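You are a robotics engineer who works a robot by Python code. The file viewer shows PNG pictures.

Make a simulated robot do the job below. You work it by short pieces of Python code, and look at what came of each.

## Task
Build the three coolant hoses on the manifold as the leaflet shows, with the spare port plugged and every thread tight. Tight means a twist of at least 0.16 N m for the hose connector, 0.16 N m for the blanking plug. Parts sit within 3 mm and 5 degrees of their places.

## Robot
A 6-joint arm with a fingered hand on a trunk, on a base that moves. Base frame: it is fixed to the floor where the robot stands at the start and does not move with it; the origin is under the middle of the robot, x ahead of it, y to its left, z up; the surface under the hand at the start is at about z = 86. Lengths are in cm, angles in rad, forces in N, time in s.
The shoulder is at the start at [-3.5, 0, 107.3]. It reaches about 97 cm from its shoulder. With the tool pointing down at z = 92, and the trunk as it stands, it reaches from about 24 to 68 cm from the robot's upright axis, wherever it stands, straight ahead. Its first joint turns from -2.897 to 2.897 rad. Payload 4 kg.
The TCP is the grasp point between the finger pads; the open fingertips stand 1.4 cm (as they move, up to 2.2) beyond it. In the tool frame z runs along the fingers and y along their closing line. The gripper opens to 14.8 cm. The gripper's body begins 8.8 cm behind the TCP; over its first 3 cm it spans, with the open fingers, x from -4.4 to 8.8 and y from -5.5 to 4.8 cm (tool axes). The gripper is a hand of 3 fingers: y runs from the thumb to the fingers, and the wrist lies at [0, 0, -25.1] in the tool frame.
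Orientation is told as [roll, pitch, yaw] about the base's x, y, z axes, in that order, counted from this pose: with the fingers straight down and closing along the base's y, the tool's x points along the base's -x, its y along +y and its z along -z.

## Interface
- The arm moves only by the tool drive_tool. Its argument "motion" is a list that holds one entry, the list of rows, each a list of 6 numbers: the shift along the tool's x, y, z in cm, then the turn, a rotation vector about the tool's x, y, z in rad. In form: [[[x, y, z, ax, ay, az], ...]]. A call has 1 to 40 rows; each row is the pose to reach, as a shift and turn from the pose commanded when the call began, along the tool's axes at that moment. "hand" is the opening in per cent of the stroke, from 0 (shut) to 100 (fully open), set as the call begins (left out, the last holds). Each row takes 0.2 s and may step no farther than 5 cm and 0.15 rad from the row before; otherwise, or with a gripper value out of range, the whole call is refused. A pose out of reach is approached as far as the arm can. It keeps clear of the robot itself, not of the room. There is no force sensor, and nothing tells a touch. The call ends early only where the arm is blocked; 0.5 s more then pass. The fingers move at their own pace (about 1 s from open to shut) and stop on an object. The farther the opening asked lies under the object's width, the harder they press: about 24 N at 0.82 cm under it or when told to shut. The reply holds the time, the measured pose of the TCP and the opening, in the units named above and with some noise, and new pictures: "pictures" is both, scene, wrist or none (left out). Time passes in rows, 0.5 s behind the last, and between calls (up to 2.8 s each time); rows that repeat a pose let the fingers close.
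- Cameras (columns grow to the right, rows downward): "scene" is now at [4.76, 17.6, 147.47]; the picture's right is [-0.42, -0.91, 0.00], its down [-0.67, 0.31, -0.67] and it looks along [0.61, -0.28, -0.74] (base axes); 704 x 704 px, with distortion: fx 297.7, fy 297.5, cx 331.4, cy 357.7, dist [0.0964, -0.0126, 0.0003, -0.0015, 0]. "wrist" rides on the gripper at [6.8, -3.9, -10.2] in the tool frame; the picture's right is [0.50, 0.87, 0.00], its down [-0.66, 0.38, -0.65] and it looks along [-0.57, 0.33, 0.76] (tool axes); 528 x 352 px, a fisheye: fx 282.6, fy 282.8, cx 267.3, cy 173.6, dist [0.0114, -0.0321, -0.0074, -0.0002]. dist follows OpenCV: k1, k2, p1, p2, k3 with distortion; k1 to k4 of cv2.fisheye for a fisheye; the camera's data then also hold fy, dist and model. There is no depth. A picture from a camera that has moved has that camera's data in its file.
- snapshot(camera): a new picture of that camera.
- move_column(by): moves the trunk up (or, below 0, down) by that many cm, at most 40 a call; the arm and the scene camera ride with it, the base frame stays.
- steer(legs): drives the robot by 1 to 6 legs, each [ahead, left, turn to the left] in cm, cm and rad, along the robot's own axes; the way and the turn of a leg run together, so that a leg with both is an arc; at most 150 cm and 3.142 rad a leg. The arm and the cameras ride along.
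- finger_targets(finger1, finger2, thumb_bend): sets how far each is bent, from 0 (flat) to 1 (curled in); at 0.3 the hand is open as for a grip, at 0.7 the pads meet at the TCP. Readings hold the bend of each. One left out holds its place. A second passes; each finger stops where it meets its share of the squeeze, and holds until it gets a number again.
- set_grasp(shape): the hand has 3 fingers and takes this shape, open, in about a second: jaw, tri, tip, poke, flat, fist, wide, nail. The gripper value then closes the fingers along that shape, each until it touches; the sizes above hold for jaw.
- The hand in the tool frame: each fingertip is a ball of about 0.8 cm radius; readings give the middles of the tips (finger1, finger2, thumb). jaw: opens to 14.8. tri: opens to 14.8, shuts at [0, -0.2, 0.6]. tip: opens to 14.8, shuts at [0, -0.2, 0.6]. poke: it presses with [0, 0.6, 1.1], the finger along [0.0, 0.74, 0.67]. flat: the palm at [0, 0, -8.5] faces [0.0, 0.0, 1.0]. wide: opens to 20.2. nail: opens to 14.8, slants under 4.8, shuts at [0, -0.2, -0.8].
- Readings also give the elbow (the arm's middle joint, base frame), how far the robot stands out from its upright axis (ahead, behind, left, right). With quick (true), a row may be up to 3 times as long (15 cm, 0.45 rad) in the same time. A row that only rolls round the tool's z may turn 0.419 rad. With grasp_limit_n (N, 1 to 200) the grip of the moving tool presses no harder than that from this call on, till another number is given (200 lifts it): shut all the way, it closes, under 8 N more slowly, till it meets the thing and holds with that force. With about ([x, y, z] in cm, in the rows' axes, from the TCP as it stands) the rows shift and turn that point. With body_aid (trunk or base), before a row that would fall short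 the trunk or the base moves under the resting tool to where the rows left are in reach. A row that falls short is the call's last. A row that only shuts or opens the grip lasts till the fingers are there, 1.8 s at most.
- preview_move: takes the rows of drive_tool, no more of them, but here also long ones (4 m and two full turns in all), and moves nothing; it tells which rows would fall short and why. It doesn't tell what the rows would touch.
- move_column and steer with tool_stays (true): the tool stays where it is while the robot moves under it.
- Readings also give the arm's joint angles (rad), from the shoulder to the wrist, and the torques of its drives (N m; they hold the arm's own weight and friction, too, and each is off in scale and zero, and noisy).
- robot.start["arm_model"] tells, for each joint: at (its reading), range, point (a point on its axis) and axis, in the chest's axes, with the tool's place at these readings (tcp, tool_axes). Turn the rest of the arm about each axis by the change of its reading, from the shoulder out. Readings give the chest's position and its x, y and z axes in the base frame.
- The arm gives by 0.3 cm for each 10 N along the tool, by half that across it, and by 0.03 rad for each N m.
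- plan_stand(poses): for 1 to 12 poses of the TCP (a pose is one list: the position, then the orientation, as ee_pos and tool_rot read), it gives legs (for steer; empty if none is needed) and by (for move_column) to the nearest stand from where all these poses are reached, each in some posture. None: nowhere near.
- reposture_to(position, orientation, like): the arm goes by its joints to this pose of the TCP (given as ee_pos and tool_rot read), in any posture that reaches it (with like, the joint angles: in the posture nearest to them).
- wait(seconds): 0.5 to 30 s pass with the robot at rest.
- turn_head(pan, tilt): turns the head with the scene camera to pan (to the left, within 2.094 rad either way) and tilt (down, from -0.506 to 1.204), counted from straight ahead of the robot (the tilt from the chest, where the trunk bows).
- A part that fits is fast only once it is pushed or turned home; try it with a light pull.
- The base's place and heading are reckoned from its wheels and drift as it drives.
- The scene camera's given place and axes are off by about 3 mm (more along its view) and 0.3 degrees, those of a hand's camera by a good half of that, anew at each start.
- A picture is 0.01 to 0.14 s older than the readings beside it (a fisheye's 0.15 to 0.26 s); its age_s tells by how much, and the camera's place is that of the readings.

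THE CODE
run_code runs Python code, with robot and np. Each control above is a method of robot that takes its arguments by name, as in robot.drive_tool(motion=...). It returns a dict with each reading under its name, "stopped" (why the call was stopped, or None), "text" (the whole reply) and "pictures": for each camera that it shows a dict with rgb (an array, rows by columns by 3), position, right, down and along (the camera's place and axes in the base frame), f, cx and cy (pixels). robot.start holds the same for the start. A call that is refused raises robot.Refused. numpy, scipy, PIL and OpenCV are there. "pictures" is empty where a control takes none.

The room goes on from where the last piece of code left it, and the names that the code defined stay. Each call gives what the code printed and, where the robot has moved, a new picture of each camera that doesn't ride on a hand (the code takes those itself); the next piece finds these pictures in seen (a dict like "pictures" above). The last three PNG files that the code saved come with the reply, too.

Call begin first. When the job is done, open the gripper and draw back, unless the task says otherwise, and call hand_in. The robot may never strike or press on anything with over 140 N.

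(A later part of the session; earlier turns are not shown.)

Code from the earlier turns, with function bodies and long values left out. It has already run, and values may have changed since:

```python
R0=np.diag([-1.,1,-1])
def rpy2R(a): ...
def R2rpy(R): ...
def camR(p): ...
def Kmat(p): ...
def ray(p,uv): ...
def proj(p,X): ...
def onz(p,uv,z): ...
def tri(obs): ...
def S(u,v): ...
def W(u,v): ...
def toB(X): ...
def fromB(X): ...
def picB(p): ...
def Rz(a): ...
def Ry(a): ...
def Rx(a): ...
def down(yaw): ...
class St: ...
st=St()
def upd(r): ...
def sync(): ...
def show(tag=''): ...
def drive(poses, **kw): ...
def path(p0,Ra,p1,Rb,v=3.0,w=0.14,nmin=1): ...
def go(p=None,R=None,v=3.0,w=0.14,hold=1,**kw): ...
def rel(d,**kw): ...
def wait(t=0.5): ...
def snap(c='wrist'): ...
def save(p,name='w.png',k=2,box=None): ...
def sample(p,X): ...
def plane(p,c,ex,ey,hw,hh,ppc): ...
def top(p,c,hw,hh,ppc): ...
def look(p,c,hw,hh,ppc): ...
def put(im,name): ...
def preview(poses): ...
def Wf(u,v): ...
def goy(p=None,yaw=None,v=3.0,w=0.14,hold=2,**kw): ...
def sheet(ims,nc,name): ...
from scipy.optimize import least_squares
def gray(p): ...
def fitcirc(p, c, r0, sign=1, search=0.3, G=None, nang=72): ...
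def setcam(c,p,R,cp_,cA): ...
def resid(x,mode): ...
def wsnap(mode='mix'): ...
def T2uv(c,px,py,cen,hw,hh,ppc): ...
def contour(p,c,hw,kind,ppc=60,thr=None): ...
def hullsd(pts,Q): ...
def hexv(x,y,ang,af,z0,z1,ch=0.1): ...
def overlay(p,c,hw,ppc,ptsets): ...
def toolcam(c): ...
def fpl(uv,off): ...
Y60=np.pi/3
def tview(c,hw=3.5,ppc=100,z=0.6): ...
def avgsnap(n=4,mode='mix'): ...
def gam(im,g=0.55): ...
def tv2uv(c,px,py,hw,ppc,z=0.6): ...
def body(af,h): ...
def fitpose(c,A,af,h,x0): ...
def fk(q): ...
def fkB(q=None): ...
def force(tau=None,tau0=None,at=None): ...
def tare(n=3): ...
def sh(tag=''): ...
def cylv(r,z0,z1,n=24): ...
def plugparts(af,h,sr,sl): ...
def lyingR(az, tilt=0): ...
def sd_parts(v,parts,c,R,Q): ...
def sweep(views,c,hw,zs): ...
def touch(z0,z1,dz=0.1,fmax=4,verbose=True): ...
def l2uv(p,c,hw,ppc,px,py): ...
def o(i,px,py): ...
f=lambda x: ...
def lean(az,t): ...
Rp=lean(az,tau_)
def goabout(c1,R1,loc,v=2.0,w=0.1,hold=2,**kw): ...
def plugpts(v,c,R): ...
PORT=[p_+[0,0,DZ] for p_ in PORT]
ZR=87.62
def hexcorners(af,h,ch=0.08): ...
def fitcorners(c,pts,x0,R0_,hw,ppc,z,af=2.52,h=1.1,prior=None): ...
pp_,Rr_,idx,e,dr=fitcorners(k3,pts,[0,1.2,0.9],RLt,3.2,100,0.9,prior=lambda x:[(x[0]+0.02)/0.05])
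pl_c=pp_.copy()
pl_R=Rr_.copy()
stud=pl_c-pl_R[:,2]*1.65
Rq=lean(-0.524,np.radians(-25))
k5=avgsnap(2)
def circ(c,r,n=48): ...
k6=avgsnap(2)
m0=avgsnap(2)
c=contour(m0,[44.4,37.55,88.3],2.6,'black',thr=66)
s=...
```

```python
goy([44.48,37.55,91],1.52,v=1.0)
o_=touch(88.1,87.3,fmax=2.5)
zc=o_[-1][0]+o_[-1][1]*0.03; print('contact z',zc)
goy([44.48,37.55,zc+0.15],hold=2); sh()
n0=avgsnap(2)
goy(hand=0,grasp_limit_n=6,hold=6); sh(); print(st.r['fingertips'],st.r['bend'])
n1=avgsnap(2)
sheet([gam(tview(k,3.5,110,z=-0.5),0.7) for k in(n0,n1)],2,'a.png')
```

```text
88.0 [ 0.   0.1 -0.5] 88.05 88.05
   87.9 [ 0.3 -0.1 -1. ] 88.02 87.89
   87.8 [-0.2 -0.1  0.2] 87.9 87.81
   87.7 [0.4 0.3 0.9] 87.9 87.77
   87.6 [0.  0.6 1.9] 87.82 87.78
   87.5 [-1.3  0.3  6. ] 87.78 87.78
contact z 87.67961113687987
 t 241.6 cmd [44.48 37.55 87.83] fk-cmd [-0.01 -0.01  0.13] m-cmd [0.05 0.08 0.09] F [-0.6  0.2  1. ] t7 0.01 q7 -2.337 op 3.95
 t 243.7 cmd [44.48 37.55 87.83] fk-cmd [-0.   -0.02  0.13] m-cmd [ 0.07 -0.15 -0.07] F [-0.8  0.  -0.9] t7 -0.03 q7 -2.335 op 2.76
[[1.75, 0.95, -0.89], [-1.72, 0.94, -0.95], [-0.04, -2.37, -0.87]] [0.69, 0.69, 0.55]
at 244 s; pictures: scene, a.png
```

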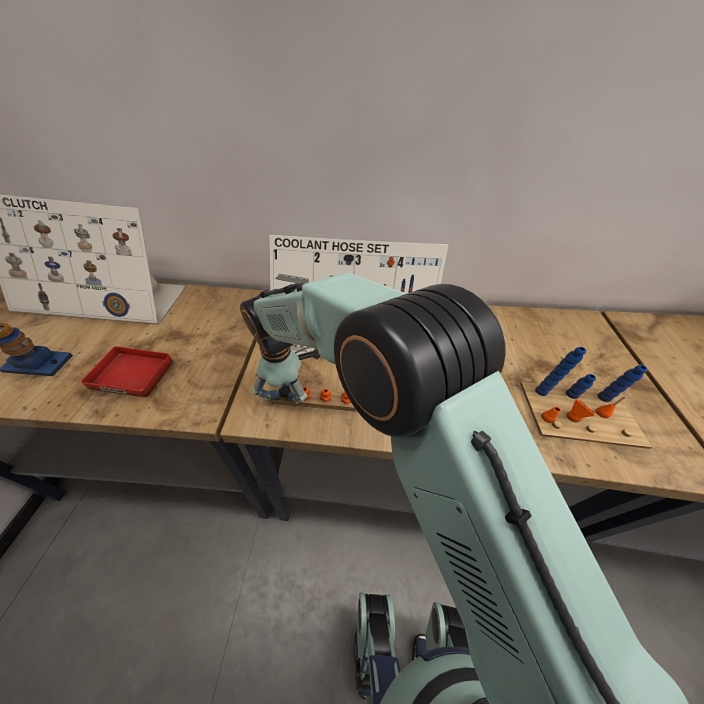

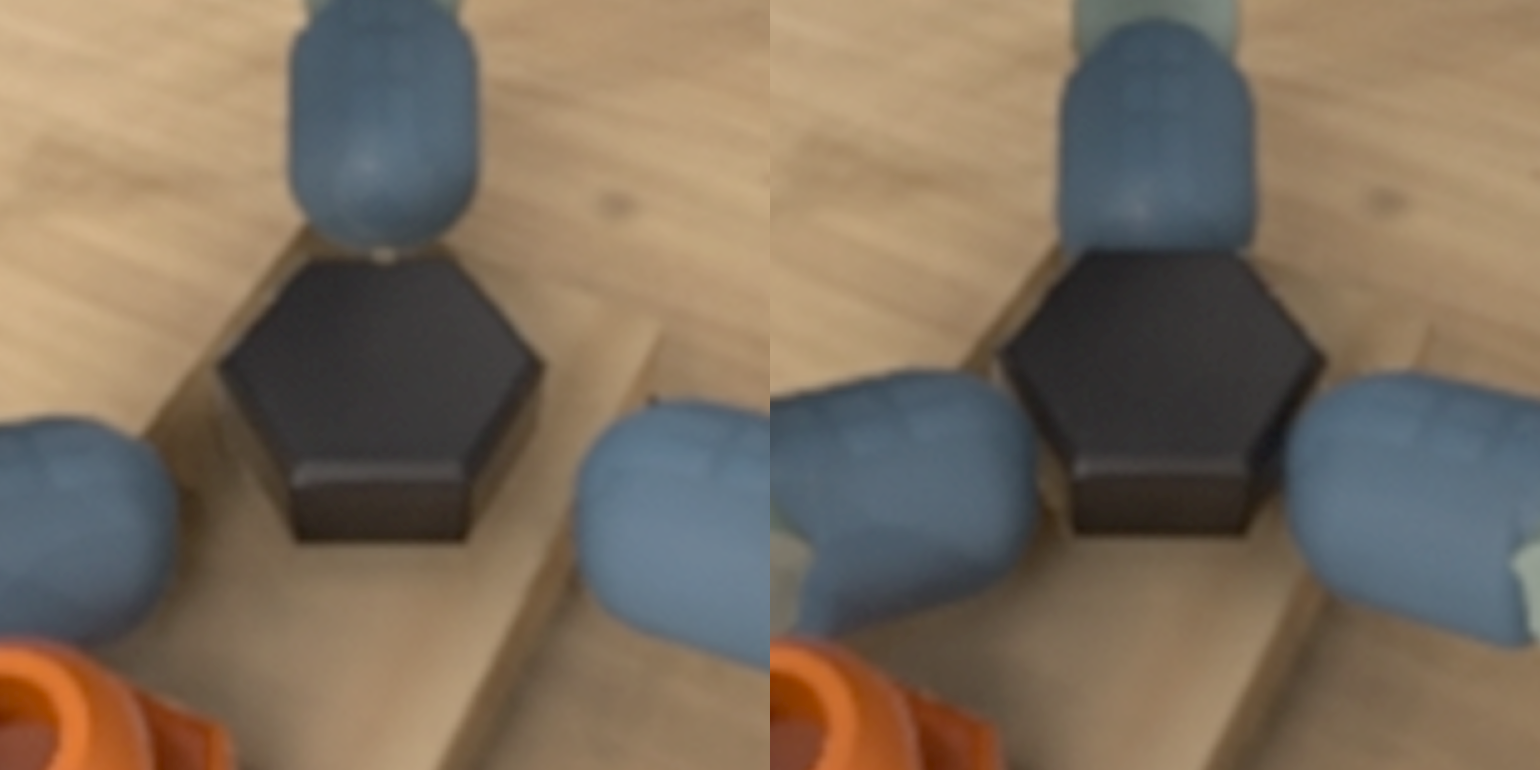

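```python
z0=st.cp[2]
goy([44.48,37.55,z0+0.5],v=0.2,hold=1); sh()
goy([44.48,37.55,z0+2.0],v=0.5,hold=3); sh(); print(st.r['fingertips'],st.r['bend'])
n2=avgsnap(2); wait(3); n3=avgsnap(2)
sheet([gam(tview(k,2.5,150,z=-0.5),0.6) for k in(n1,n3)],2,'a.png')
```

```text
t 244.9 cmd [44.48 37.55 88.33] fk-cmd [ 0.11 -0.01  0.21] m-cmd [ 0.11 -0.02  0.03] F [-1.   0.  -0.3] t7 -0.01 q7 -2.335 op 2.77
 t 246.2 cmd [44.48 37.55 89.83] fk-cmd [ 0.03 -0.11  0.13] m-cmd [ 0.01 -0.06  0.08] F [ 0.1 -0.1 -0.4] t7 0.01 q7 -2.339 op 2.74
[[1.75, 0.98, -0.93], [-1.72, 0.94, -0.95], [-0.04, -2.37, -0.87]] [0.69, 0.69, 0.55]
at 249 s; pictures: scene, a.png
```

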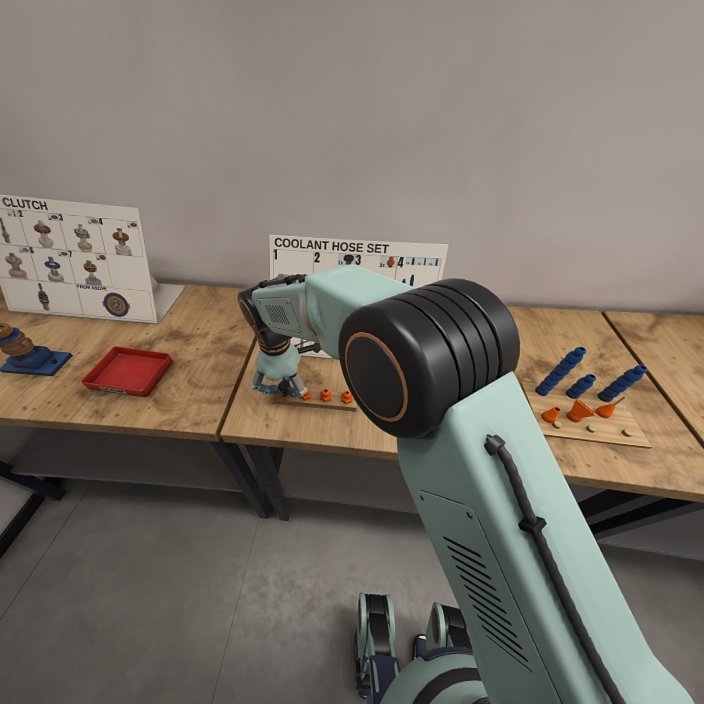

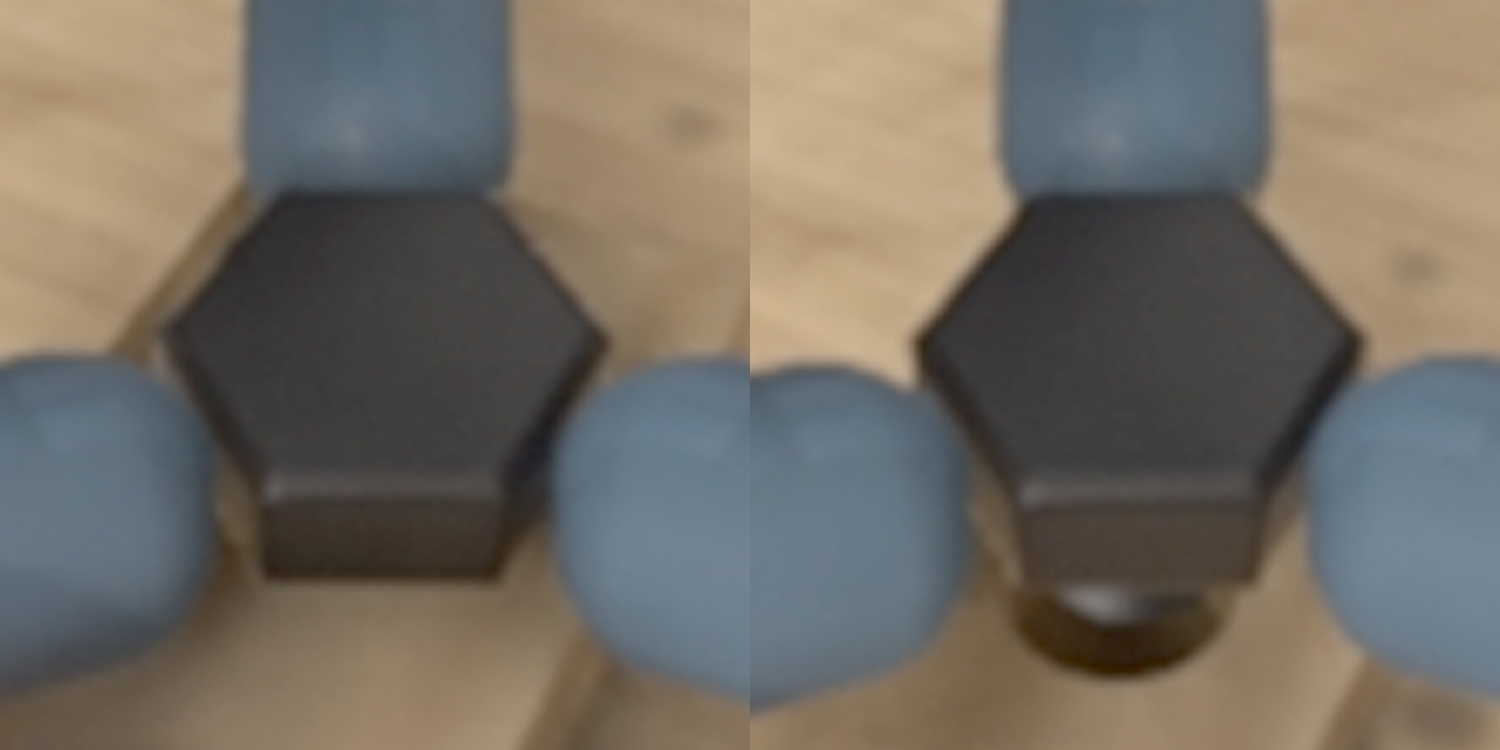

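```python
pts=[(277,193),(488,193),(166,343),(613,343),(268,502),(510,502),(273,580),(503,580)]
Rin=R0.copy()
pc_,Rr_,idx,e,dr=fitcorners(n3,pts,[0,0,-0.33],Rin,2.5,150,-0.5,prior=lambda x:[(x[2]+0.32)/0.02]); print(pc_,idx,e,dr)
pc2,_,_,e,dr=fitcorners(n3,pts,[0,0,-0.33],Rin,2.5,150,-0.5); print(pc2,e,dr)
goy([44.48,37.55,94.5],1.52,v=1.5,hold=0)
goy([PORT[2][0],PORT[2][1],94.5],1.15,v=2.5,hold=4); sh()
n4=avgsnap(2)
for j in (2,3): print(fitcirc(n4,PORT[j],0.84),PORT[j])
put(overlay(n4,PORT[2]+[0,0,2],5,90,plugpts(n4,st.cp+st.R@pc_,st.R@Rr_)+[(proj(n4,circ(PORT[2],0.84)),(0,255,0))]),'a.png'); print(st.r['fingertips'])
```

```text
[-0.105 -0.03  -0.323] [np.int64(1), np.int64(0), np.int64(2), np.int64(5), np.int64(3), np.int64(4), np.int64(9), np.int64(10)] 0.4006652213470767 [-0.033 -0.037 -0.009]
[-0.024 -0.075 -0.438] 0.3431823221580522 [-0.027 -0.026 -0.01 ]
 t 254.9 cmd [47.18 -2.96 94.5 ] fk-cmd [-0.15 -0.02  0.13] m-cmd [-0.13 -0.02  0.03] F [-0.7  1.2  5.9] t7 -0.01 q7 -2.798 op 2.77
(array([47.268, -2.909, 89.2  ]), np.float64(0.8424315905818289), np.float64(0.0069067091959595425)) [47.176 -2.96  89.2  ]
(array([47.244, -8.894, 89.2  ]), np.float64(0.8623675162253908), np.float64(0.007134570085977949)) [47.149 -8.96  89.2  ]
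[[1.79, 0.94, -0.92], [-1.81, 0.87, -0.94], [-0.04, -2.37, -0.87]]
at 255 s; pictures: scene, a.png
```

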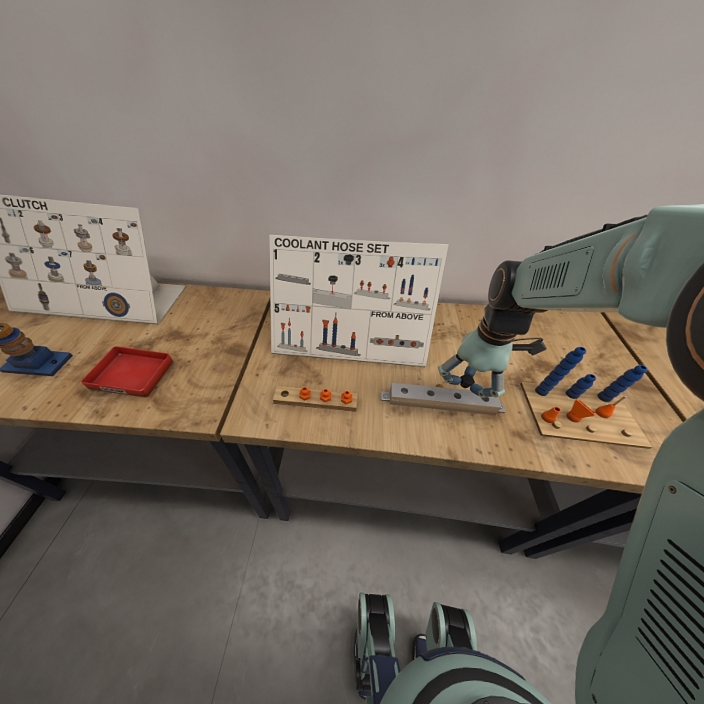

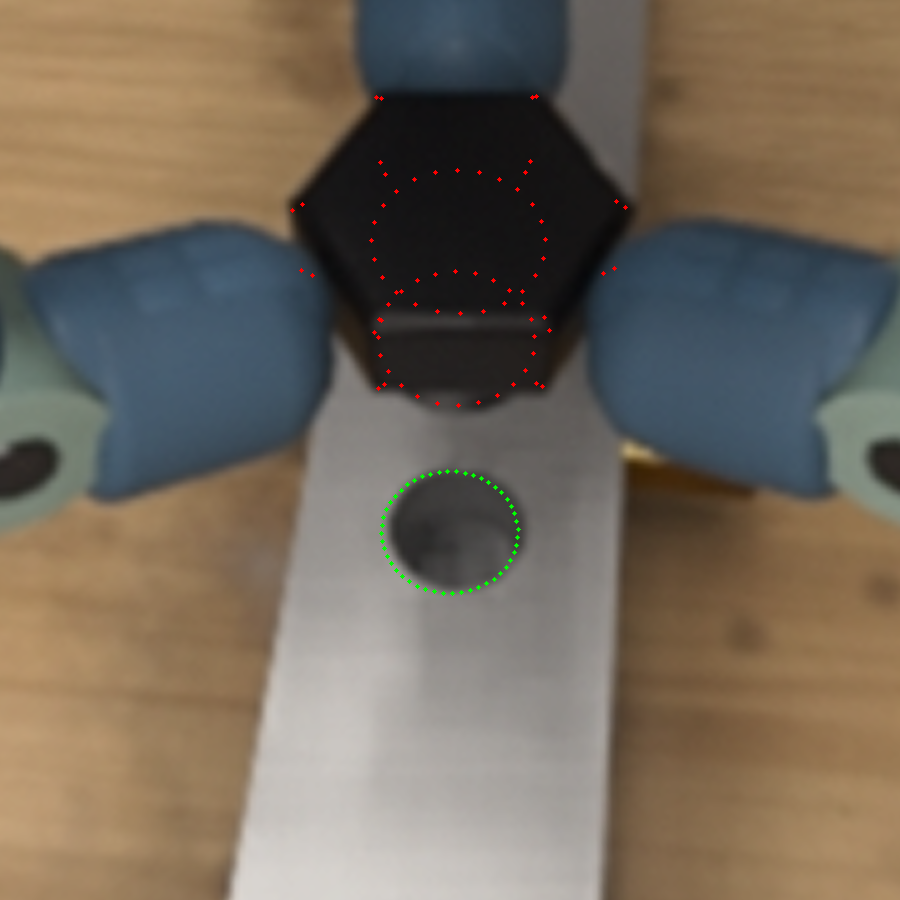

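```python
def loc(v,js,verbose=True):
    # where is the hand really (offset to add to commanded), from visible ports
    ob=[]
    for j in js:
        c,r_,e=fitcirc(v,PORT[j],0.84,search=0.35)
        if verbose: print('   port',j,(c-PORT[j]).round(2),round(r_,3),round(e,3))
        if e<0.02 and abs(r_-0.845)<0.05: ob.append(c-PORT[j])
    return -np.mean(ob,0) if ob else None
ecc=np.array([-0.07,-0.05,0])
def at(j,z,yaw,corr=(0,0)): return np.array([PORT[j][0]+corr[0],PORT[j][1]+corr[1],z])-down(yaw)@ecc
goy(at(2,91.6,1.15),1.15,v=0.6,hold=3); tare(2); sh()
v=avgsnap(2); print(loc(v,[3,1,0])); save(v,'w.png')
```

```text
t 257.1 cmd [47.1 -3.  91.6] fk-cmd [ 0.01 -0.03  0.24] m-cmd [-0.08 -0.06  0.06] F [-0.  -0.1  0.6] t7 0.01 q7 -2.8 op 2.77
   port 3 [-0.01  0.07  0.  ] 0.855 0.006
   port 1 [ 0.11 -0.    0.  ] 0.743 0.03
   port 0 [ 0.06 -0.12  0.  ] 0.782 0.023
[ 0.012 -0.072 -0.   ]
at 257 s; pictures: scene, w.png
```

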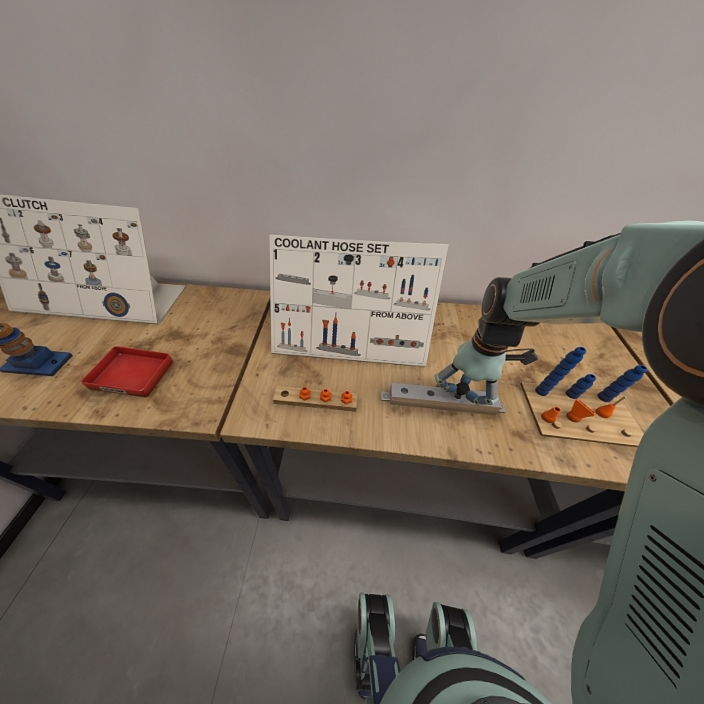

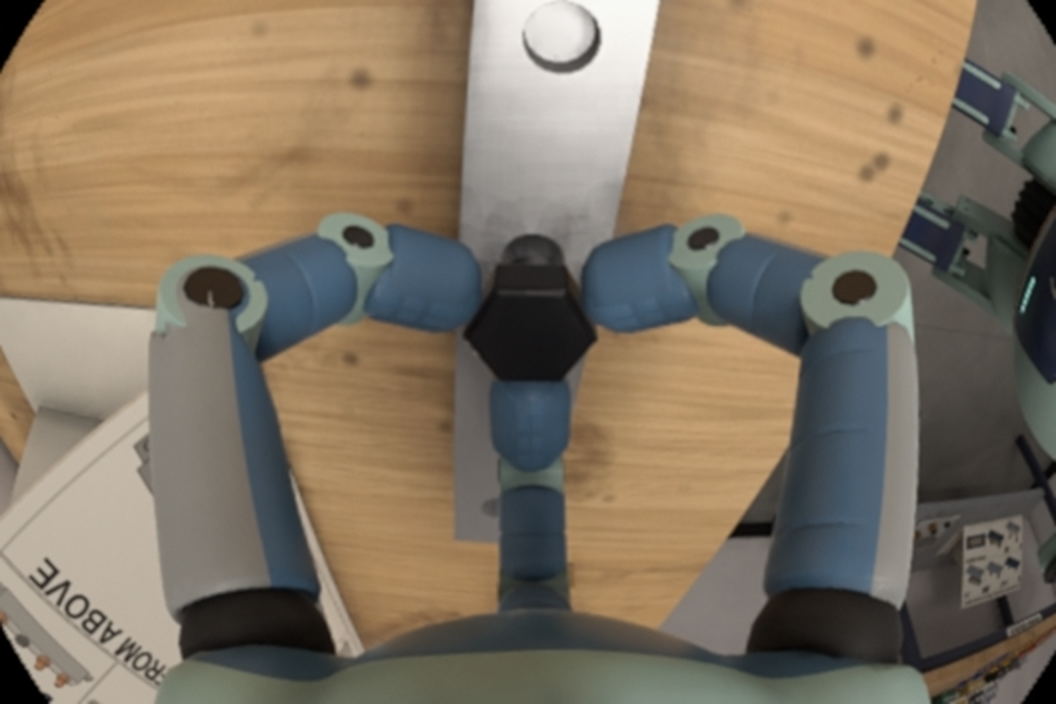

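```python
corr=np.array([-0.01,0.06])
goy(at(2,90.9,1.15,corr),v=0.3,hold=1); tare(2)
for z in np.arange(90.7,89.35,-0.1):
    goy(at(2,z,1.15,corr),hold=1); sh()
    if force()[2]>3: break
wait(0.5); v=avgsnap(2); print(loc(v,[3])); put(gam(tview(v,3.5,130,z=-0.3),0.6),'a.png'); print(st.r['fingertips'])
```

```text
t 259.4 cmd [47.09 -2.94 90.7 ] fk-cmd [ 0.06 -0.01  0.19] m-cmd [-0.01  0.05  0.05] F [ 0.1 -0.1  0.4] t7 0.0 q7 -2.798 op 2.77
 t 259.9 cmd [47.09 -2.94 90.6 ] fk-cmd [-0.03  0.1   0.13] m-cmd [0.07 0.07 0.09] F [0.  0.1 0.8] t7 0.02 q7 -2.794 op 2.77
 t 260.4 cmd [47.09 -2.94 90.5 ] fk-cmd [ 0.04 -0.01  0.18] m-cmd [-0.02 -0.08  0.1 ] F [ 0.  -0.4  0.2] t7 -0.03 q7 -2.798 op 2.77
 t 260.9 cmd [47.09 -2.94 90.4 ] fk-cmd [ 0.06 -0.01  0.18] m-cmd [ 0.03 -0.02  0.12] F [-0.1 -0.4  0.7] t7 -0.02 q7 -2.798 op 2.77
 t 261.4 cmd [47.09 -2.94 90.3 ] fk-cmd [ 0.05 -0.01  0.18] m-cmd [ 0.05 -0.    0.14] F [ 0.3 -0.  -0.1] t7 -0.01 q7 -2.798 op 2.77
 t 261.9 cmd [47.09 -2.94 90.2 ] fk-cmd [-0.02 -0.01  0.13] m-cmd [ 0.03 -0.04 -0.  ] F [-0.   0.3  1.4] t7 -0.01 q7 -2.798 op 2.78
 t 262.7 cmd [47.09 -2.94 90.1 ] fk-cmd [-0.04 -0.01  0.15] m-cmd [-0.03  0.    0.03] F [-0.4 -0.1  0.4] t7 -0.06 q7 -2.798 op 2.78
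 t 263.4 cmd [47.09 -2.94 90.  ] fk-cmd [-0.01 -0.12  0.2 ] m-cmd [ 0.01 -0.02  0.06] F [ 0.3  1.2 -0. ] t7 0.0 q7 -2.8 op 2.78
 t 263.9 cmd [47.09 -2.94 89.9 ] fk-cmd [ 0.01 -0.02  0.2 ] m-cmd [ 0.06 -0.04  0.05] F [-0.1  0.6  1.1] t7 -0.01 q7 -2.798 op 2.78
 t 264.4 cmd [47.09 -2.94 89.8 ] fk-cmd [-0.07 -0.02  0.14] m-cmd [0.01 0.07 0.19] F [-0.4  0.7  0.3] t7 -0.02 q7 -2.798 op 2.78
 t 264.9 cmd [47.09 -2.94 89.7 ] fk-cmd [-0.03 -0.02  0.15] m-cmd [-0.07  0.09  0.1 ] F [-0.9  2.7 -0.5] t7 0.02 q7 -2.798 op 2.78
 t 265.4 cmd [47.09 -2.94 89.6 ] fk-cmd [-0.07 -0.03  0.2 ] m-cmd [-0.08  0.08  0.17] F [0.  2.7 1.5] t7 0.02 q7 -2.8 op 2.76
 t 265.9 cmd [47.09 -2.94 89.5 ] fk-cmd [-0.02 -0.03  0.3 ] m-cmd [-0.1  -0.11  0.17] F [-0.5  3.1  3.6] t7 0.02 q7 -2.8 op 2.8
   port 3 [0.05 0.03 0.  ] 0.847 0.005
[-0.047 -0.026 -0.   ]
[[1.7, 0.94, -0.86], [-1.87, 0.87, -0.9], [0.01, -2.34, -0.9]]
at 266 s; pictures: scene, a.png
```

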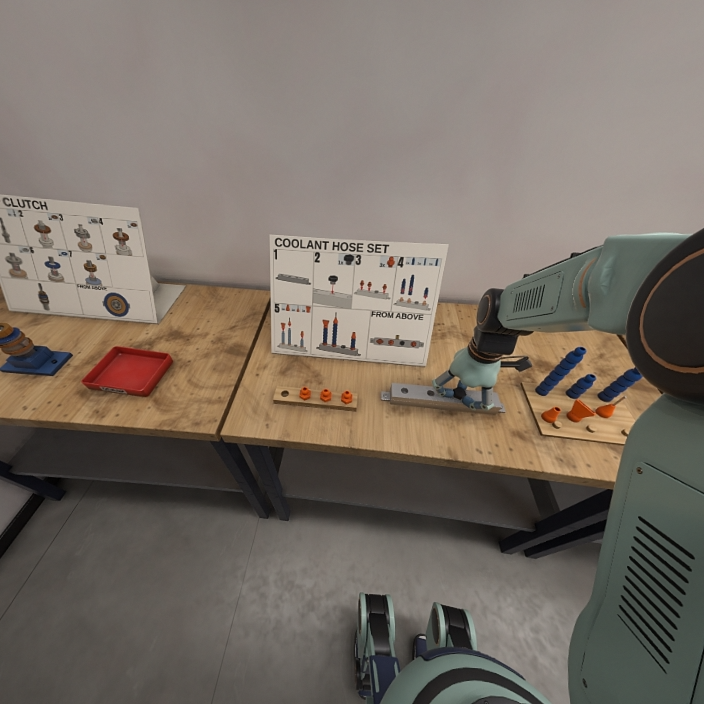

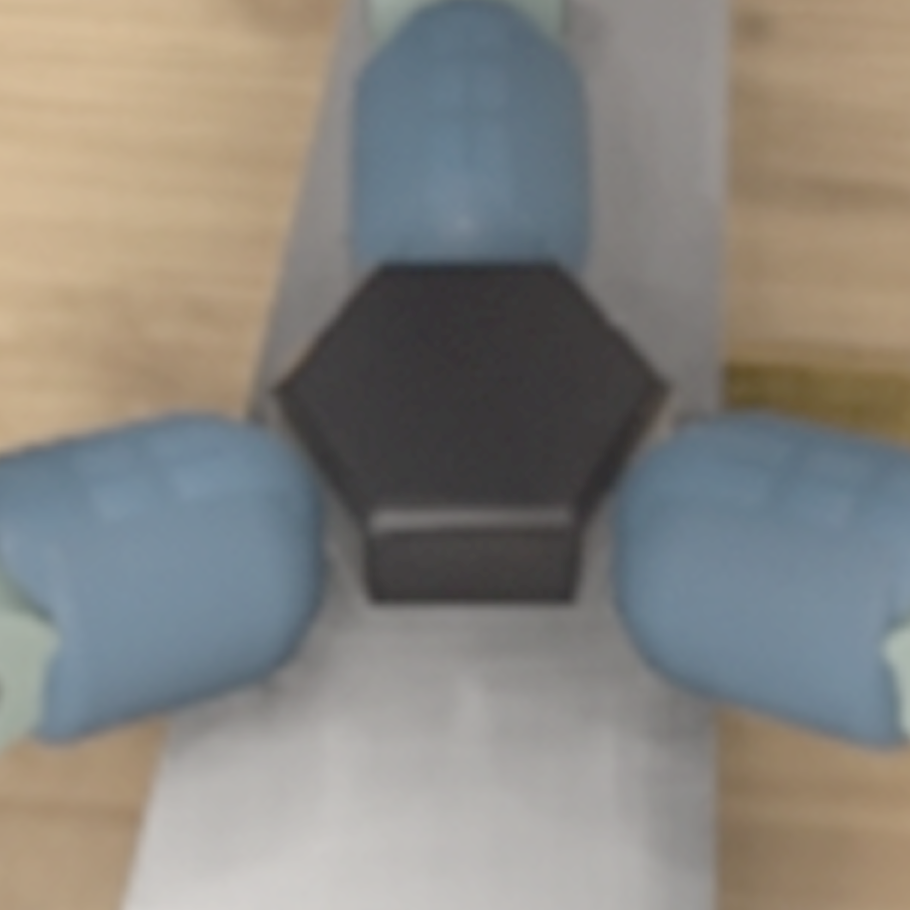

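```python
T70=0.0
def screw(j,step=0.4,fz=2.0,tmax=0.12,qmax=2.85,zmin=89.3,n=99):
    global corr
    for k in range(n):
        F=force()
        corr=corr+np.clip(F[:2]*0.008,-0.03,0.03)*(np.abs(F[:2])>1.0)
        z=max(zmin,st.cp[2]+np.clip((F[2]-fz)*0.015,-0.04,0.04))
        s_=min(step,qmax-st.q[6])
        if s_<0.05: return 'range'
        y=st.yaw-s_
        r=goy(at(j,z,y,corr),y,w=0.14,hold=0); 
        print('yaw %.2f q7 %.2f z %.2f fkz %.2f'%(y,st.q[6],z,fkB()[0][2]),'corr',corr.round(2),'F',force().round(1),'t7',st.tau[6],'op',r['opening'])
        if r['stopped']: return 'stopped'
        if st.tau[6]-T70>tmax: return 'torque'
    return 'n'
print(screw(2,n=5))
v=avgsnap(2); put(gam(tview(v,3.5,130,z=-0.3),0.6),'a.png'); print(st.r['fingertips'])
```

```text
yaw 0.75 q7 -2.40 z 89.53 fkz 89.74 corr [-0.01  0.09] F [-0.5  1.7  0.5] t7 0.01 op 2.68
yaw 0.35 q7 -1.99 z 89.51 fkz 89.73 corr [-0.01  0.1 ] F [0.5 0.2 0.8] t7 -0.03 op 2.46
yaw -0.05 q7 -1.59 z 89.49 fkz 89.72 corr [-0.01  0.1 ] F [ 0.8 -0.4  0.9] t7 0.01 op 2.47
yaw -0.45 q7 -1.19 z 89.47 fkz 89.66 corr [-0.01  0.1 ] F [ 2.9 -0.5  0.4] t7 -0.05 op 2.38
yaw -0.85 q7 -0.79 z 89.45 fkz 89.72 corr [0.01 0.1 ] F [ 1.8 -1.1  0.4] t7 -0.03 op 2.35
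n
[[1.6, 0.8, -0.86], [-1.7, 0.85, -0.88], [-0.02, -2.06, -0.87]]
at 272 s; pictures: scene, a.png
```

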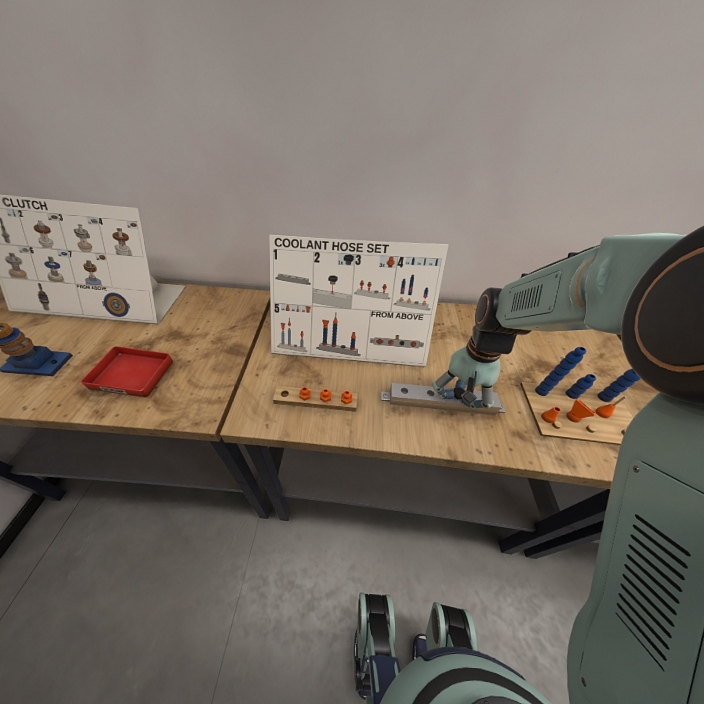

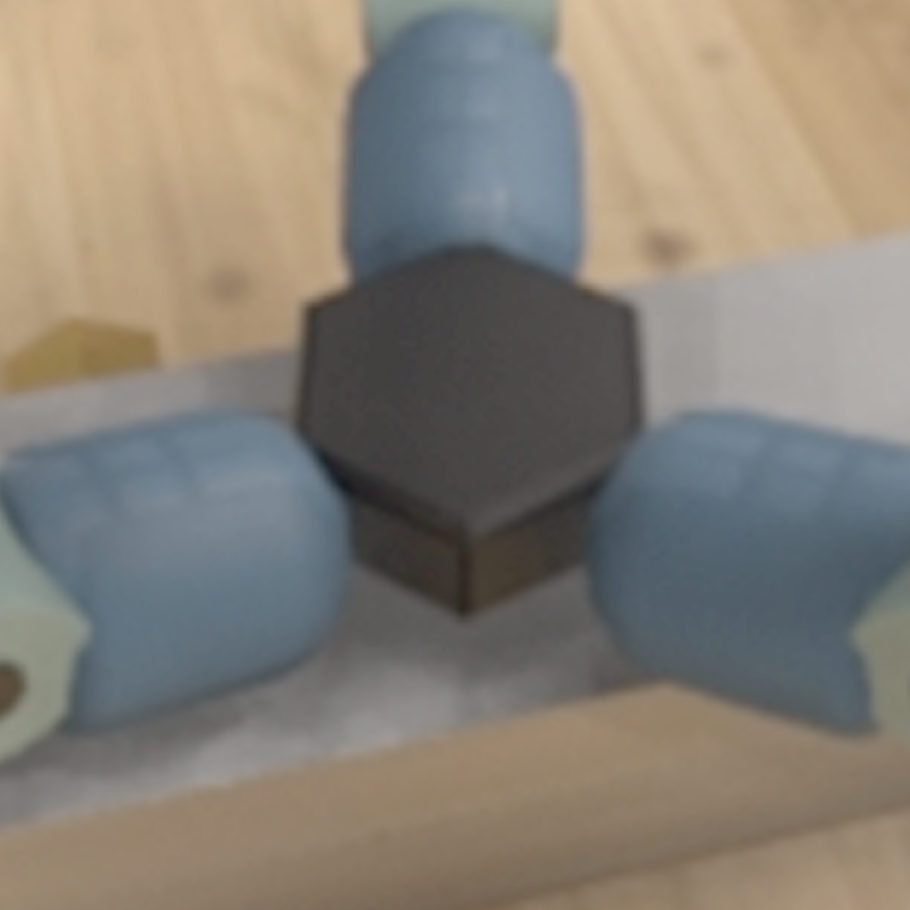

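```python
print(screw(2))
v=avgsnap(2); put(gam(tview(v,3.5,130,z=-0.3),0.6),'a.png'); print(st.r['fingertips'])
```

```text
yaw -1.25 q7 -0.39 z 89.43 fkz 89.60 corr [0.03 0.09] F [ 1.5 -3.2  2.7] t7 0.05 op 2.35
yaw -1.65 q7 0.01 z 89.44 fkz 89.65 corr [0.04 0.06] F [ 1.3 -3.4 -0.2] t7 0.06 op 2.36
yaw -2.05 q7 0.40 z 89.40 fkz 89.56 corr [0.05 0.04] F [ 0.3 -3.2  1.9] t7 0.04 op 2.44
yaw -2.45 q7 0.80 z 89.40 fkz 89.56 corr [0.05 0.01] F [-0.9 -1.4  0. ] t7 -0.06 op 2.4
yaw -2.85 q7 1.20 z 89.37 fkz 89.58 corr [0.05 0.  ] F [-2.8 -1.5  2. ] t7 0.03 op 2.43
yaw -3.25 q7 1.60 z 89.37 fkz 89.59 corr [ 0.03 -0.01] F [-3.1 -1.   0.6] t7 -0.01 op 2.42
yaw -3.65 q7 2.00 z 89.35 fkz 89.55 corr [ 0.   -0.02] F [-2.7 -0.5  1.6] t7 0.02 op 2.45
yaw -4.05 q7 2.40 z 89.35 fkz 89.54 corr [-0.02 -0.02] F [-2.9  1.4  1.5] t7 0.08 op 2.42
yaw -4.45 q7 2.80 z 89.34 fkz 89.50 corr [-0.04 -0.01] F [-2.5  1.  -0.4] t7 0.01 op 2.37
range
[[1.63, 0.83, -0.87], [-1.6, 0.96, -0.94], [-0.08, -2.08, -0.88]]
at 281 s; pictures: scene, a.png
```

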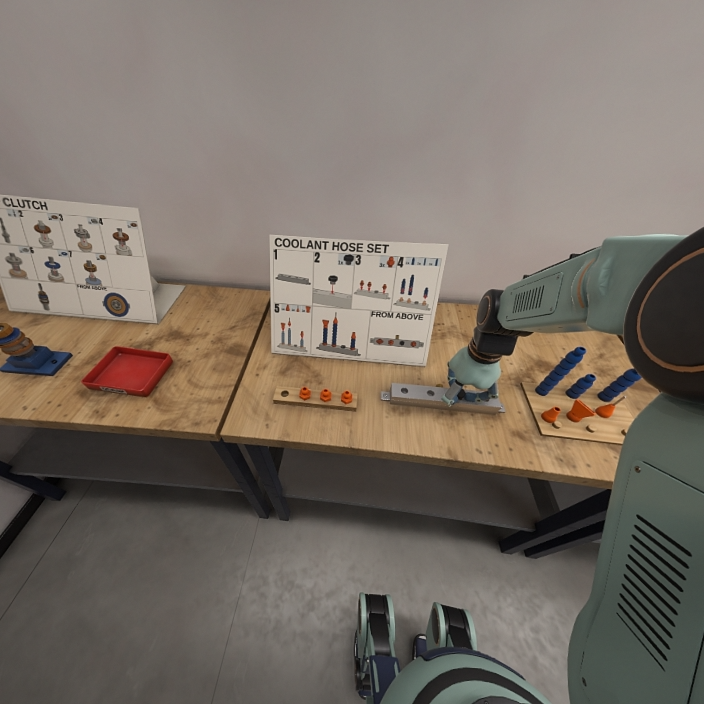

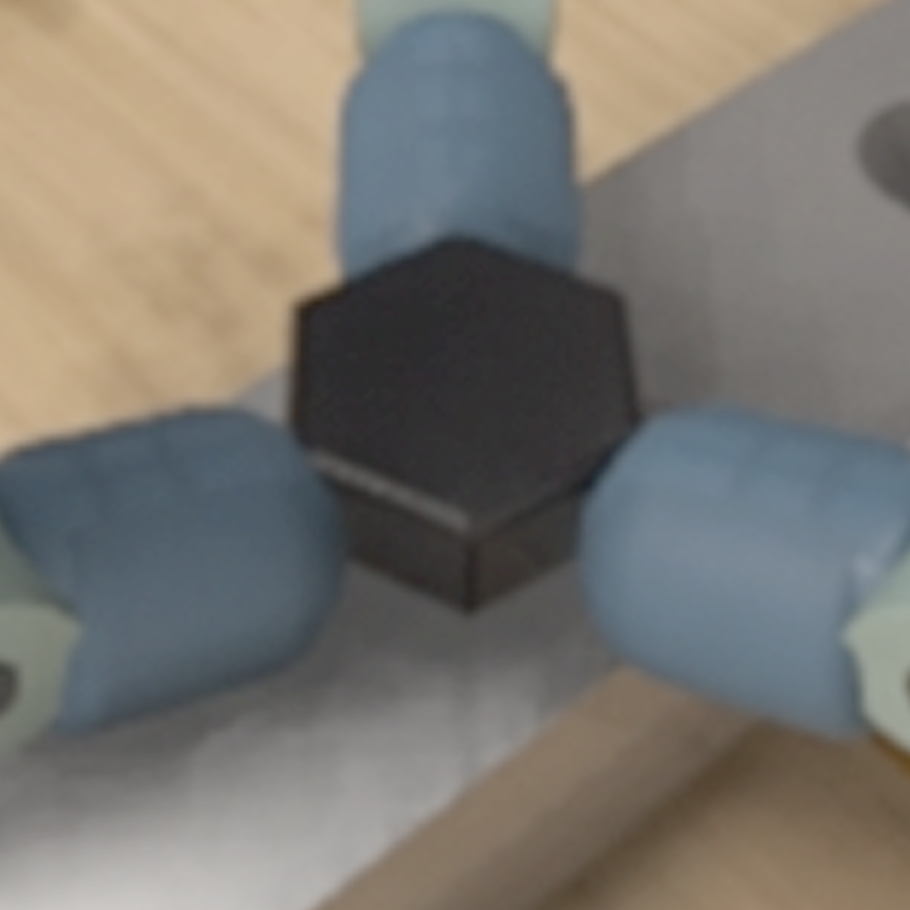

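```python
def regrip(j,back,z,lift=0.5,op=25,fl=8):
    goy(hand=op,hold=3)
    goy(at(j,st.cp[2]+lift,st.yaw,corr),hold=0)
    y=st.yaw+back
    goy(None,y,w=0.4,hold=0)
    goy(at(j,z+0.1,y,corr),y,v=1.0,hold=0); goy(at(j,z,y,corr),y,hold=1); tare(2)
    goy(hand=0,grasp_limit_n=fl,hold=5); sh('regrip'); print(st.r['fingertips'])
ecc=np.array([0.0,-0.08,0]); corr=np.array([0.0,0.04])
regrip(2,5*np.pi/3,89.45,fl=10)
print(screw(2,step=0.28,zmin=89.35,fz=1.0))
v=avgsnap(2); put(gam(tview(v,3.5,130,z=-0.3),0.6),'a.png'); print(st.r['fingertips'])
```

```text
regrip t 291.2 cmd [47.12 -2.86 89.45] fk-cmd [ 0.01 -0.09  0.11] m-cmd [ 0.06 -0.09  0.13] F [-0.3  2.8 -3.3] t7 -0.04 q7 -2.429 op 2.26
[[1.6, 0.88, -0.99], [-1.59, 0.89, -0.8], [0.02, -2.0, -0.9]]
yaw 0.51 q7 -2.15 z 89.41 fkz 89.51 corr [0.   0.06] F [-0.8  0.9 -2.9] t7 -0.01 op 2.23
yaw 0.23 q7 -1.86 z 89.37 fkz 89.52 corr [0.   0.06] F [-0.3  2.5  0.4] t7 0.0 op 2.25
yaw -0.05 q7 -1.58 z 89.36 fkz 89.47 corr [0.   0.08] F [-0.3  0.7  0.4] t7 0.0 op 2.28
yaw -0.33 q7 -1.31 z 89.35 fkz 89.51 corr [0.   0.08] F [ 0.6  0.3 -2. ] t7 0.0 op 2.3
yaw -0.61 q7 -1.03 z 89.35 fkz 89.46 corr [0.   0.08] F [ 0.3 -0.4 -2.2] t7 0.04 op 2.3
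yaw -0.89 q7 -0.74 z 89.35 fkz 89.39 corr [0.   0.08] F [ 0.1 -0.6 -2.4] t7 0.0 op 2.3
yaw -1.17 q7 -0.47 z 89.35 fkz 89.50 corr [0.   0.08] F [-0.  -0.8 -2.8] t7 -0.02 op 2.3
yaw -1.45 q7 -0.19 z 89.35 fkz 89.53 corr [0.   0.08] F [ 1.9 -0.8 -1.9] t7 -0.03 op 2.28
yaw -1.73 q7 0.08 z 89.35 fkz 89.58 corr [0.02 0.08] F [ 0.2 -1.3 -2.1] t7 -0.02 op 2.23
yaw -2.01 q7 0.37 z 89.35 fkz 89.52 corr [0.02 0.07] F [-0.6 -3.3 -1.7] t7 -0.04 op 2.23
yaw -2.29 q7 0.64 z 89.35 fkz 89.48 corr [0.02 0.05] F [ 0.5 -1.2  0.3] t7 0.01 op 2.23
yaw -2.57 q7 0.92 z 89.35 fkz 89.51 corr [0.02 0.04] F [-2.  -1.8 -2.7] t7 0.03 op 2.19
yaw -2.85 q7 1.20 z 89.35 fkz 89.52 corr [-0.    0.02] F [-0.  -2.5  0.2] t7 -0.01 op 2.21
yaw -3.13 q7 1.49 z 89.35 fkz 89.51 corr [-0.  0.] F [-0.1 -2.5 -2.5] t7 0.0 op 2.21
yaw -3.41 q7 1.76 z 89.35 fkz 89.47 corr [-0.   -0.02] F [-1.6 -0.2 -1.8] t7 -0.03 op 2.24
yaw -3.69 q7 2.04 z 89.35 fkz 89.44 corr [-0.01 -0.02] F [-1.   0.4 -0.4] t7 0.0 op 2.25
yaw -3.97 q7 2.31 z 89.35 fkz 89.44 corr [-0.01 -0.02] F [-1.3  2.2 -2. ] t7 0.02 op 2.24
yaw -4.25 q7 2.60 z 89.35 fkz 89.44 corr [-0.02 -0.  ] F [-3.5  0.9 -1.5] t7 0.03 op 2.22
yaw -4.50 q7 2.85 z 89.35 fkz 89.48 corr [-0.05 -0.  ] F [-1.3  3.  -2.7] t7 0.04 op 2.21
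range
[[1.52, 0.85, -0.83], [-1.58, 0.81, -0.9], [0.05, -2.0, -0.75]]
at 308 s; pictures: scene, a.png
```

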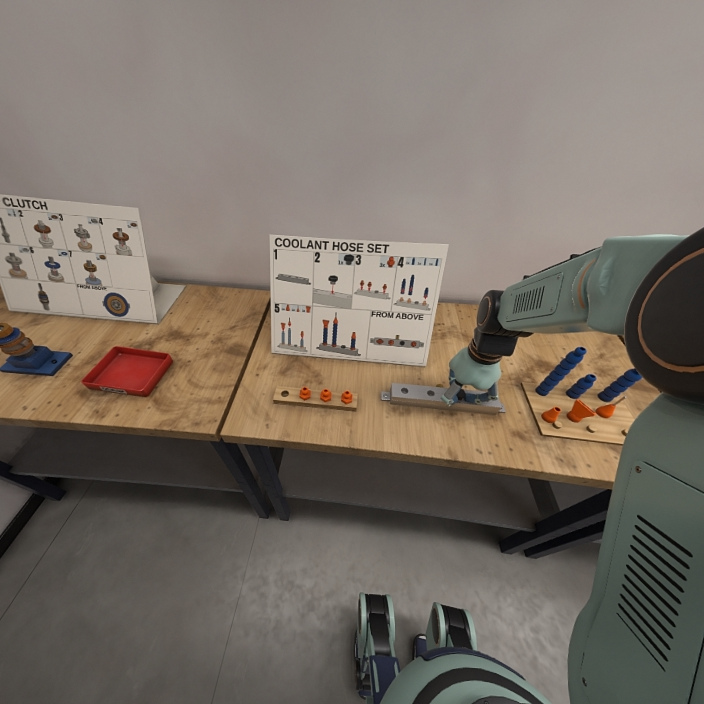

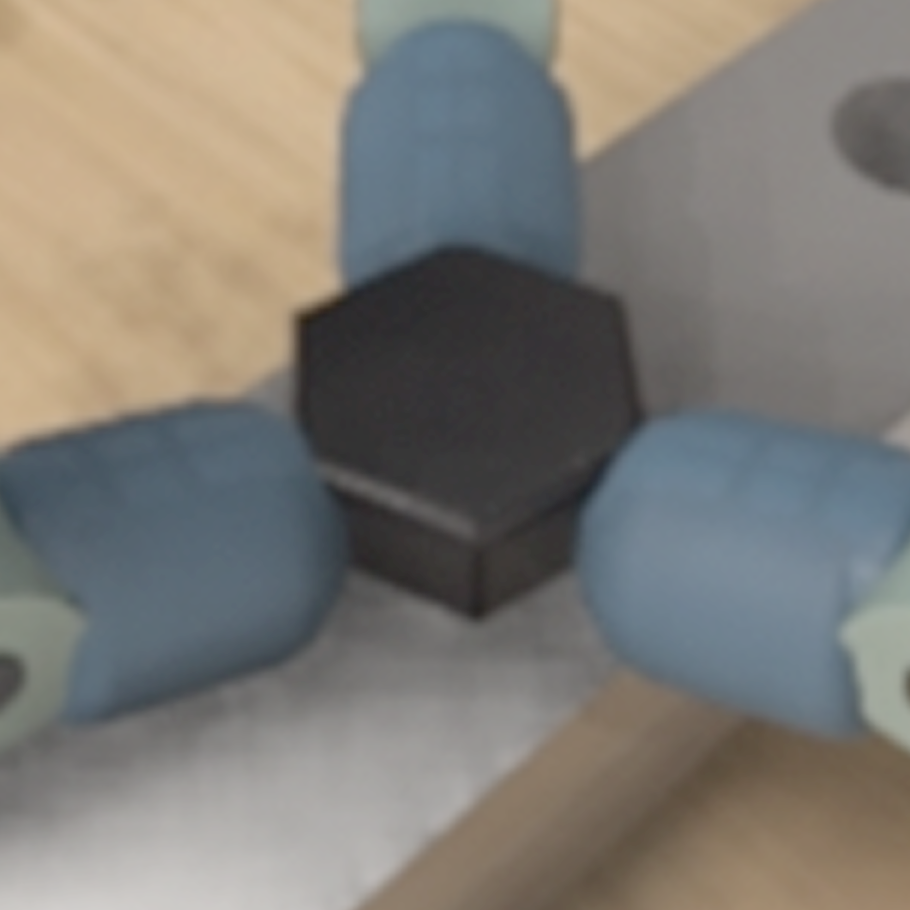

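```python
ecc=np.array([0.03,-0.06,0]); corr=np.array([0.0,0.04])
regrip(2,5*np.pi/3,89.4,fl=12)
print(screw(2,step=0.2,zmin=89.33,fz=1.0))
v=avgsnap(2); put(gam(tview(v,3.5,130,z=-0.3),0.6),'a.png'); print(st.r['fingertips'])
```

```text
regrip t 317.8 cmd [47.16 -2.86 89.4 ] fk-cmd [ 0.   -0.12  0.12] m-cmd [ 0.15 -0.13  0.07] F [-0.6  1.8 -1.8] t7 0.02 q7 -2.377 op 2.29
[[1.58, 0.97, -0.88], [-1.58, 0.9, -0.79], [-0.01, -1.91, -0.89]]
yaw 0.53 q7 -2.17 z 89.36 fkz 89.51 corr [0.   0.05] F [-0.1  0.4 -2.7] t7 0.08 op 2.27
yaw 0.33 q7 -1.97 z 89.33 fkz 89.41 corr [0.   0.05] F [-0.3 -0.5 -0. ] t7 0.07 op 2.27
yaw 0.13 q7 -1.78 z 89.33 fkz 89.51 corr [0.   0.05] F [-0.3 -2.2 -0.2] t7 0.02 op 2.26
yaw -0.07 q7 -1.57 z 89.33 fkz 89.46 corr [0.   0.04] F [-0.6 -0.6 -2.1] t7 0.01 op 2.24
yaw -0.27 q7 -1.37 z 89.33 fkz 89.48 corr [0.   0.04] F [-2.2 -0.6 -3.2] t7 0.07 op 2.22
yaw -0.47 q7 -1.17 z 89.33 fkz 89.40 corr [-0.02  0.04] F [-2.7 -0.8 -2.8] t7 0.04 op 2.22
yaw -0.67 q7 -0.98 z 89.33 fkz 89.47 corr [-0.04  0.04] F [-0.4 -0.4 -3.4] t7 0.01 op 2.21
yaw -0.87 q7 -0.78 z 89.33 fkz 89.50 corr [-0.04  0.04] F [-0.3 -0.5 -3.1] t7 0.02 op 2.21
yaw -1.07 q7 -0.58 z 89.33 fkz 89.51 corr [-0.04  0.04] F [-0.3  0.2 -3.3] t7 -0.01 op 2.2
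yaw -1.27 q7 -0.38 z 89.33 fkz 89.46 corr [-0.04  0.04] F [-0.3 -0.2 -3. ] t7 -0.05 op 2.22
yaw -1.47 q7 -0.17 z 89.33 fkz 89.42 corr [-0.04  0.04] F [-0.5 -0.5 -1.1] t7 0.04 op 2.23
yaw -1.67 q7 0.02 z 89.33 fkz 89.42 corr [-0.04  0.04] F [-0.2 -0.6 -3.4] t7 0.05 op 2.23
yaw -1.87 q7 0.22 z 89.33 fkz 89.47 corr [-0.04  0.04] F [ 0.1 -0.7 -4. ] t7 -0.01 op 2.22
yaw -2.07 q7 0.42 z 89.33 fkz 89.47 corr [-0.04  0.04] F [-0.3 -0.6 -3.1] t7 0.04 op 2.23
yaw -2.27 q7 0.61 z 89.33 fkz 89.47 corr [-0.04  0.04] F [-0.5 -0.  -3.2] t7 -0.01 op 2.2
yaw -2.47 q7 0.81 z 89.33 fkz 89.51 corr [-0.04  0.04] F [-0.6 -0.  -3.3] t7 0.03 op 2.17
yaw -2.67 q7 1.01 z 89.33 fkz 89.42 corr [-0.04  0.04] F [-1.3  0.   0.3] t7 -0.05 op 2.17
yaw -2.87 q7 1.22 z 89.33 fkz 89.51 corr [-0.05  0.04] F [-0.5 -0.3 -3.1] t7 0.04 op 2.17
yaw -3.07 q7 1.42 z 89.33 fkz 89.47 corr [-0.05  0.04] F [-0.9  2.3 -2.5] t7 -0.05 op 2.17
yaw -3.27 q7 1.62 z 89.33 fkz 89.46 corr [-0.05  0.06] F [-0.8 -0.4 -3.1] t7 0.04 op 2.25
yaw -3.47 q7 1.82 z 89.33 fkz 89.46 corr [-0.05  0.06] F [-0.5 -0.8 -3.5] t7 0.02 op 2.25
yaw -3.67 q7 2.01 z 89.33 fkz 89.46 corr [-0.05  0.06] F [-0.4 -0.7 -3.4] t7 0.0 op 2.23
yaw -3.87 q7 2.21 z 89.33 fkz 89.46 corr [-0.05  0.06] F [-0.5 -0.2 -2.9] t7 0.05 op 2.23
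yaw -4.07 q7 2.42 z 89.33 fkz 89.46 corr [-0.05  0.06] F [-0.3 -2.6 -3.3] t7 0.06 op 2.22
yaw -4.27 q7 2.62 z 89.33 fkz 89.41 corr [-0.05  0.04] F [-0.6 -1.7 -3.1] t7 0.01 op 2.22
yaw -4.47 q7 2.82 z 89.33 fkz 89.48 corr [-0.05  0.02] F [ 1.6  0.3 -3.1] t7 0.0 op 2.22
range
[[1.63, 0.91, -0.91], [-1.6, 0.86, -0.82], [-0.04, -1.94, -0.84]]
at 338 s; pictures: scene, a.png
```

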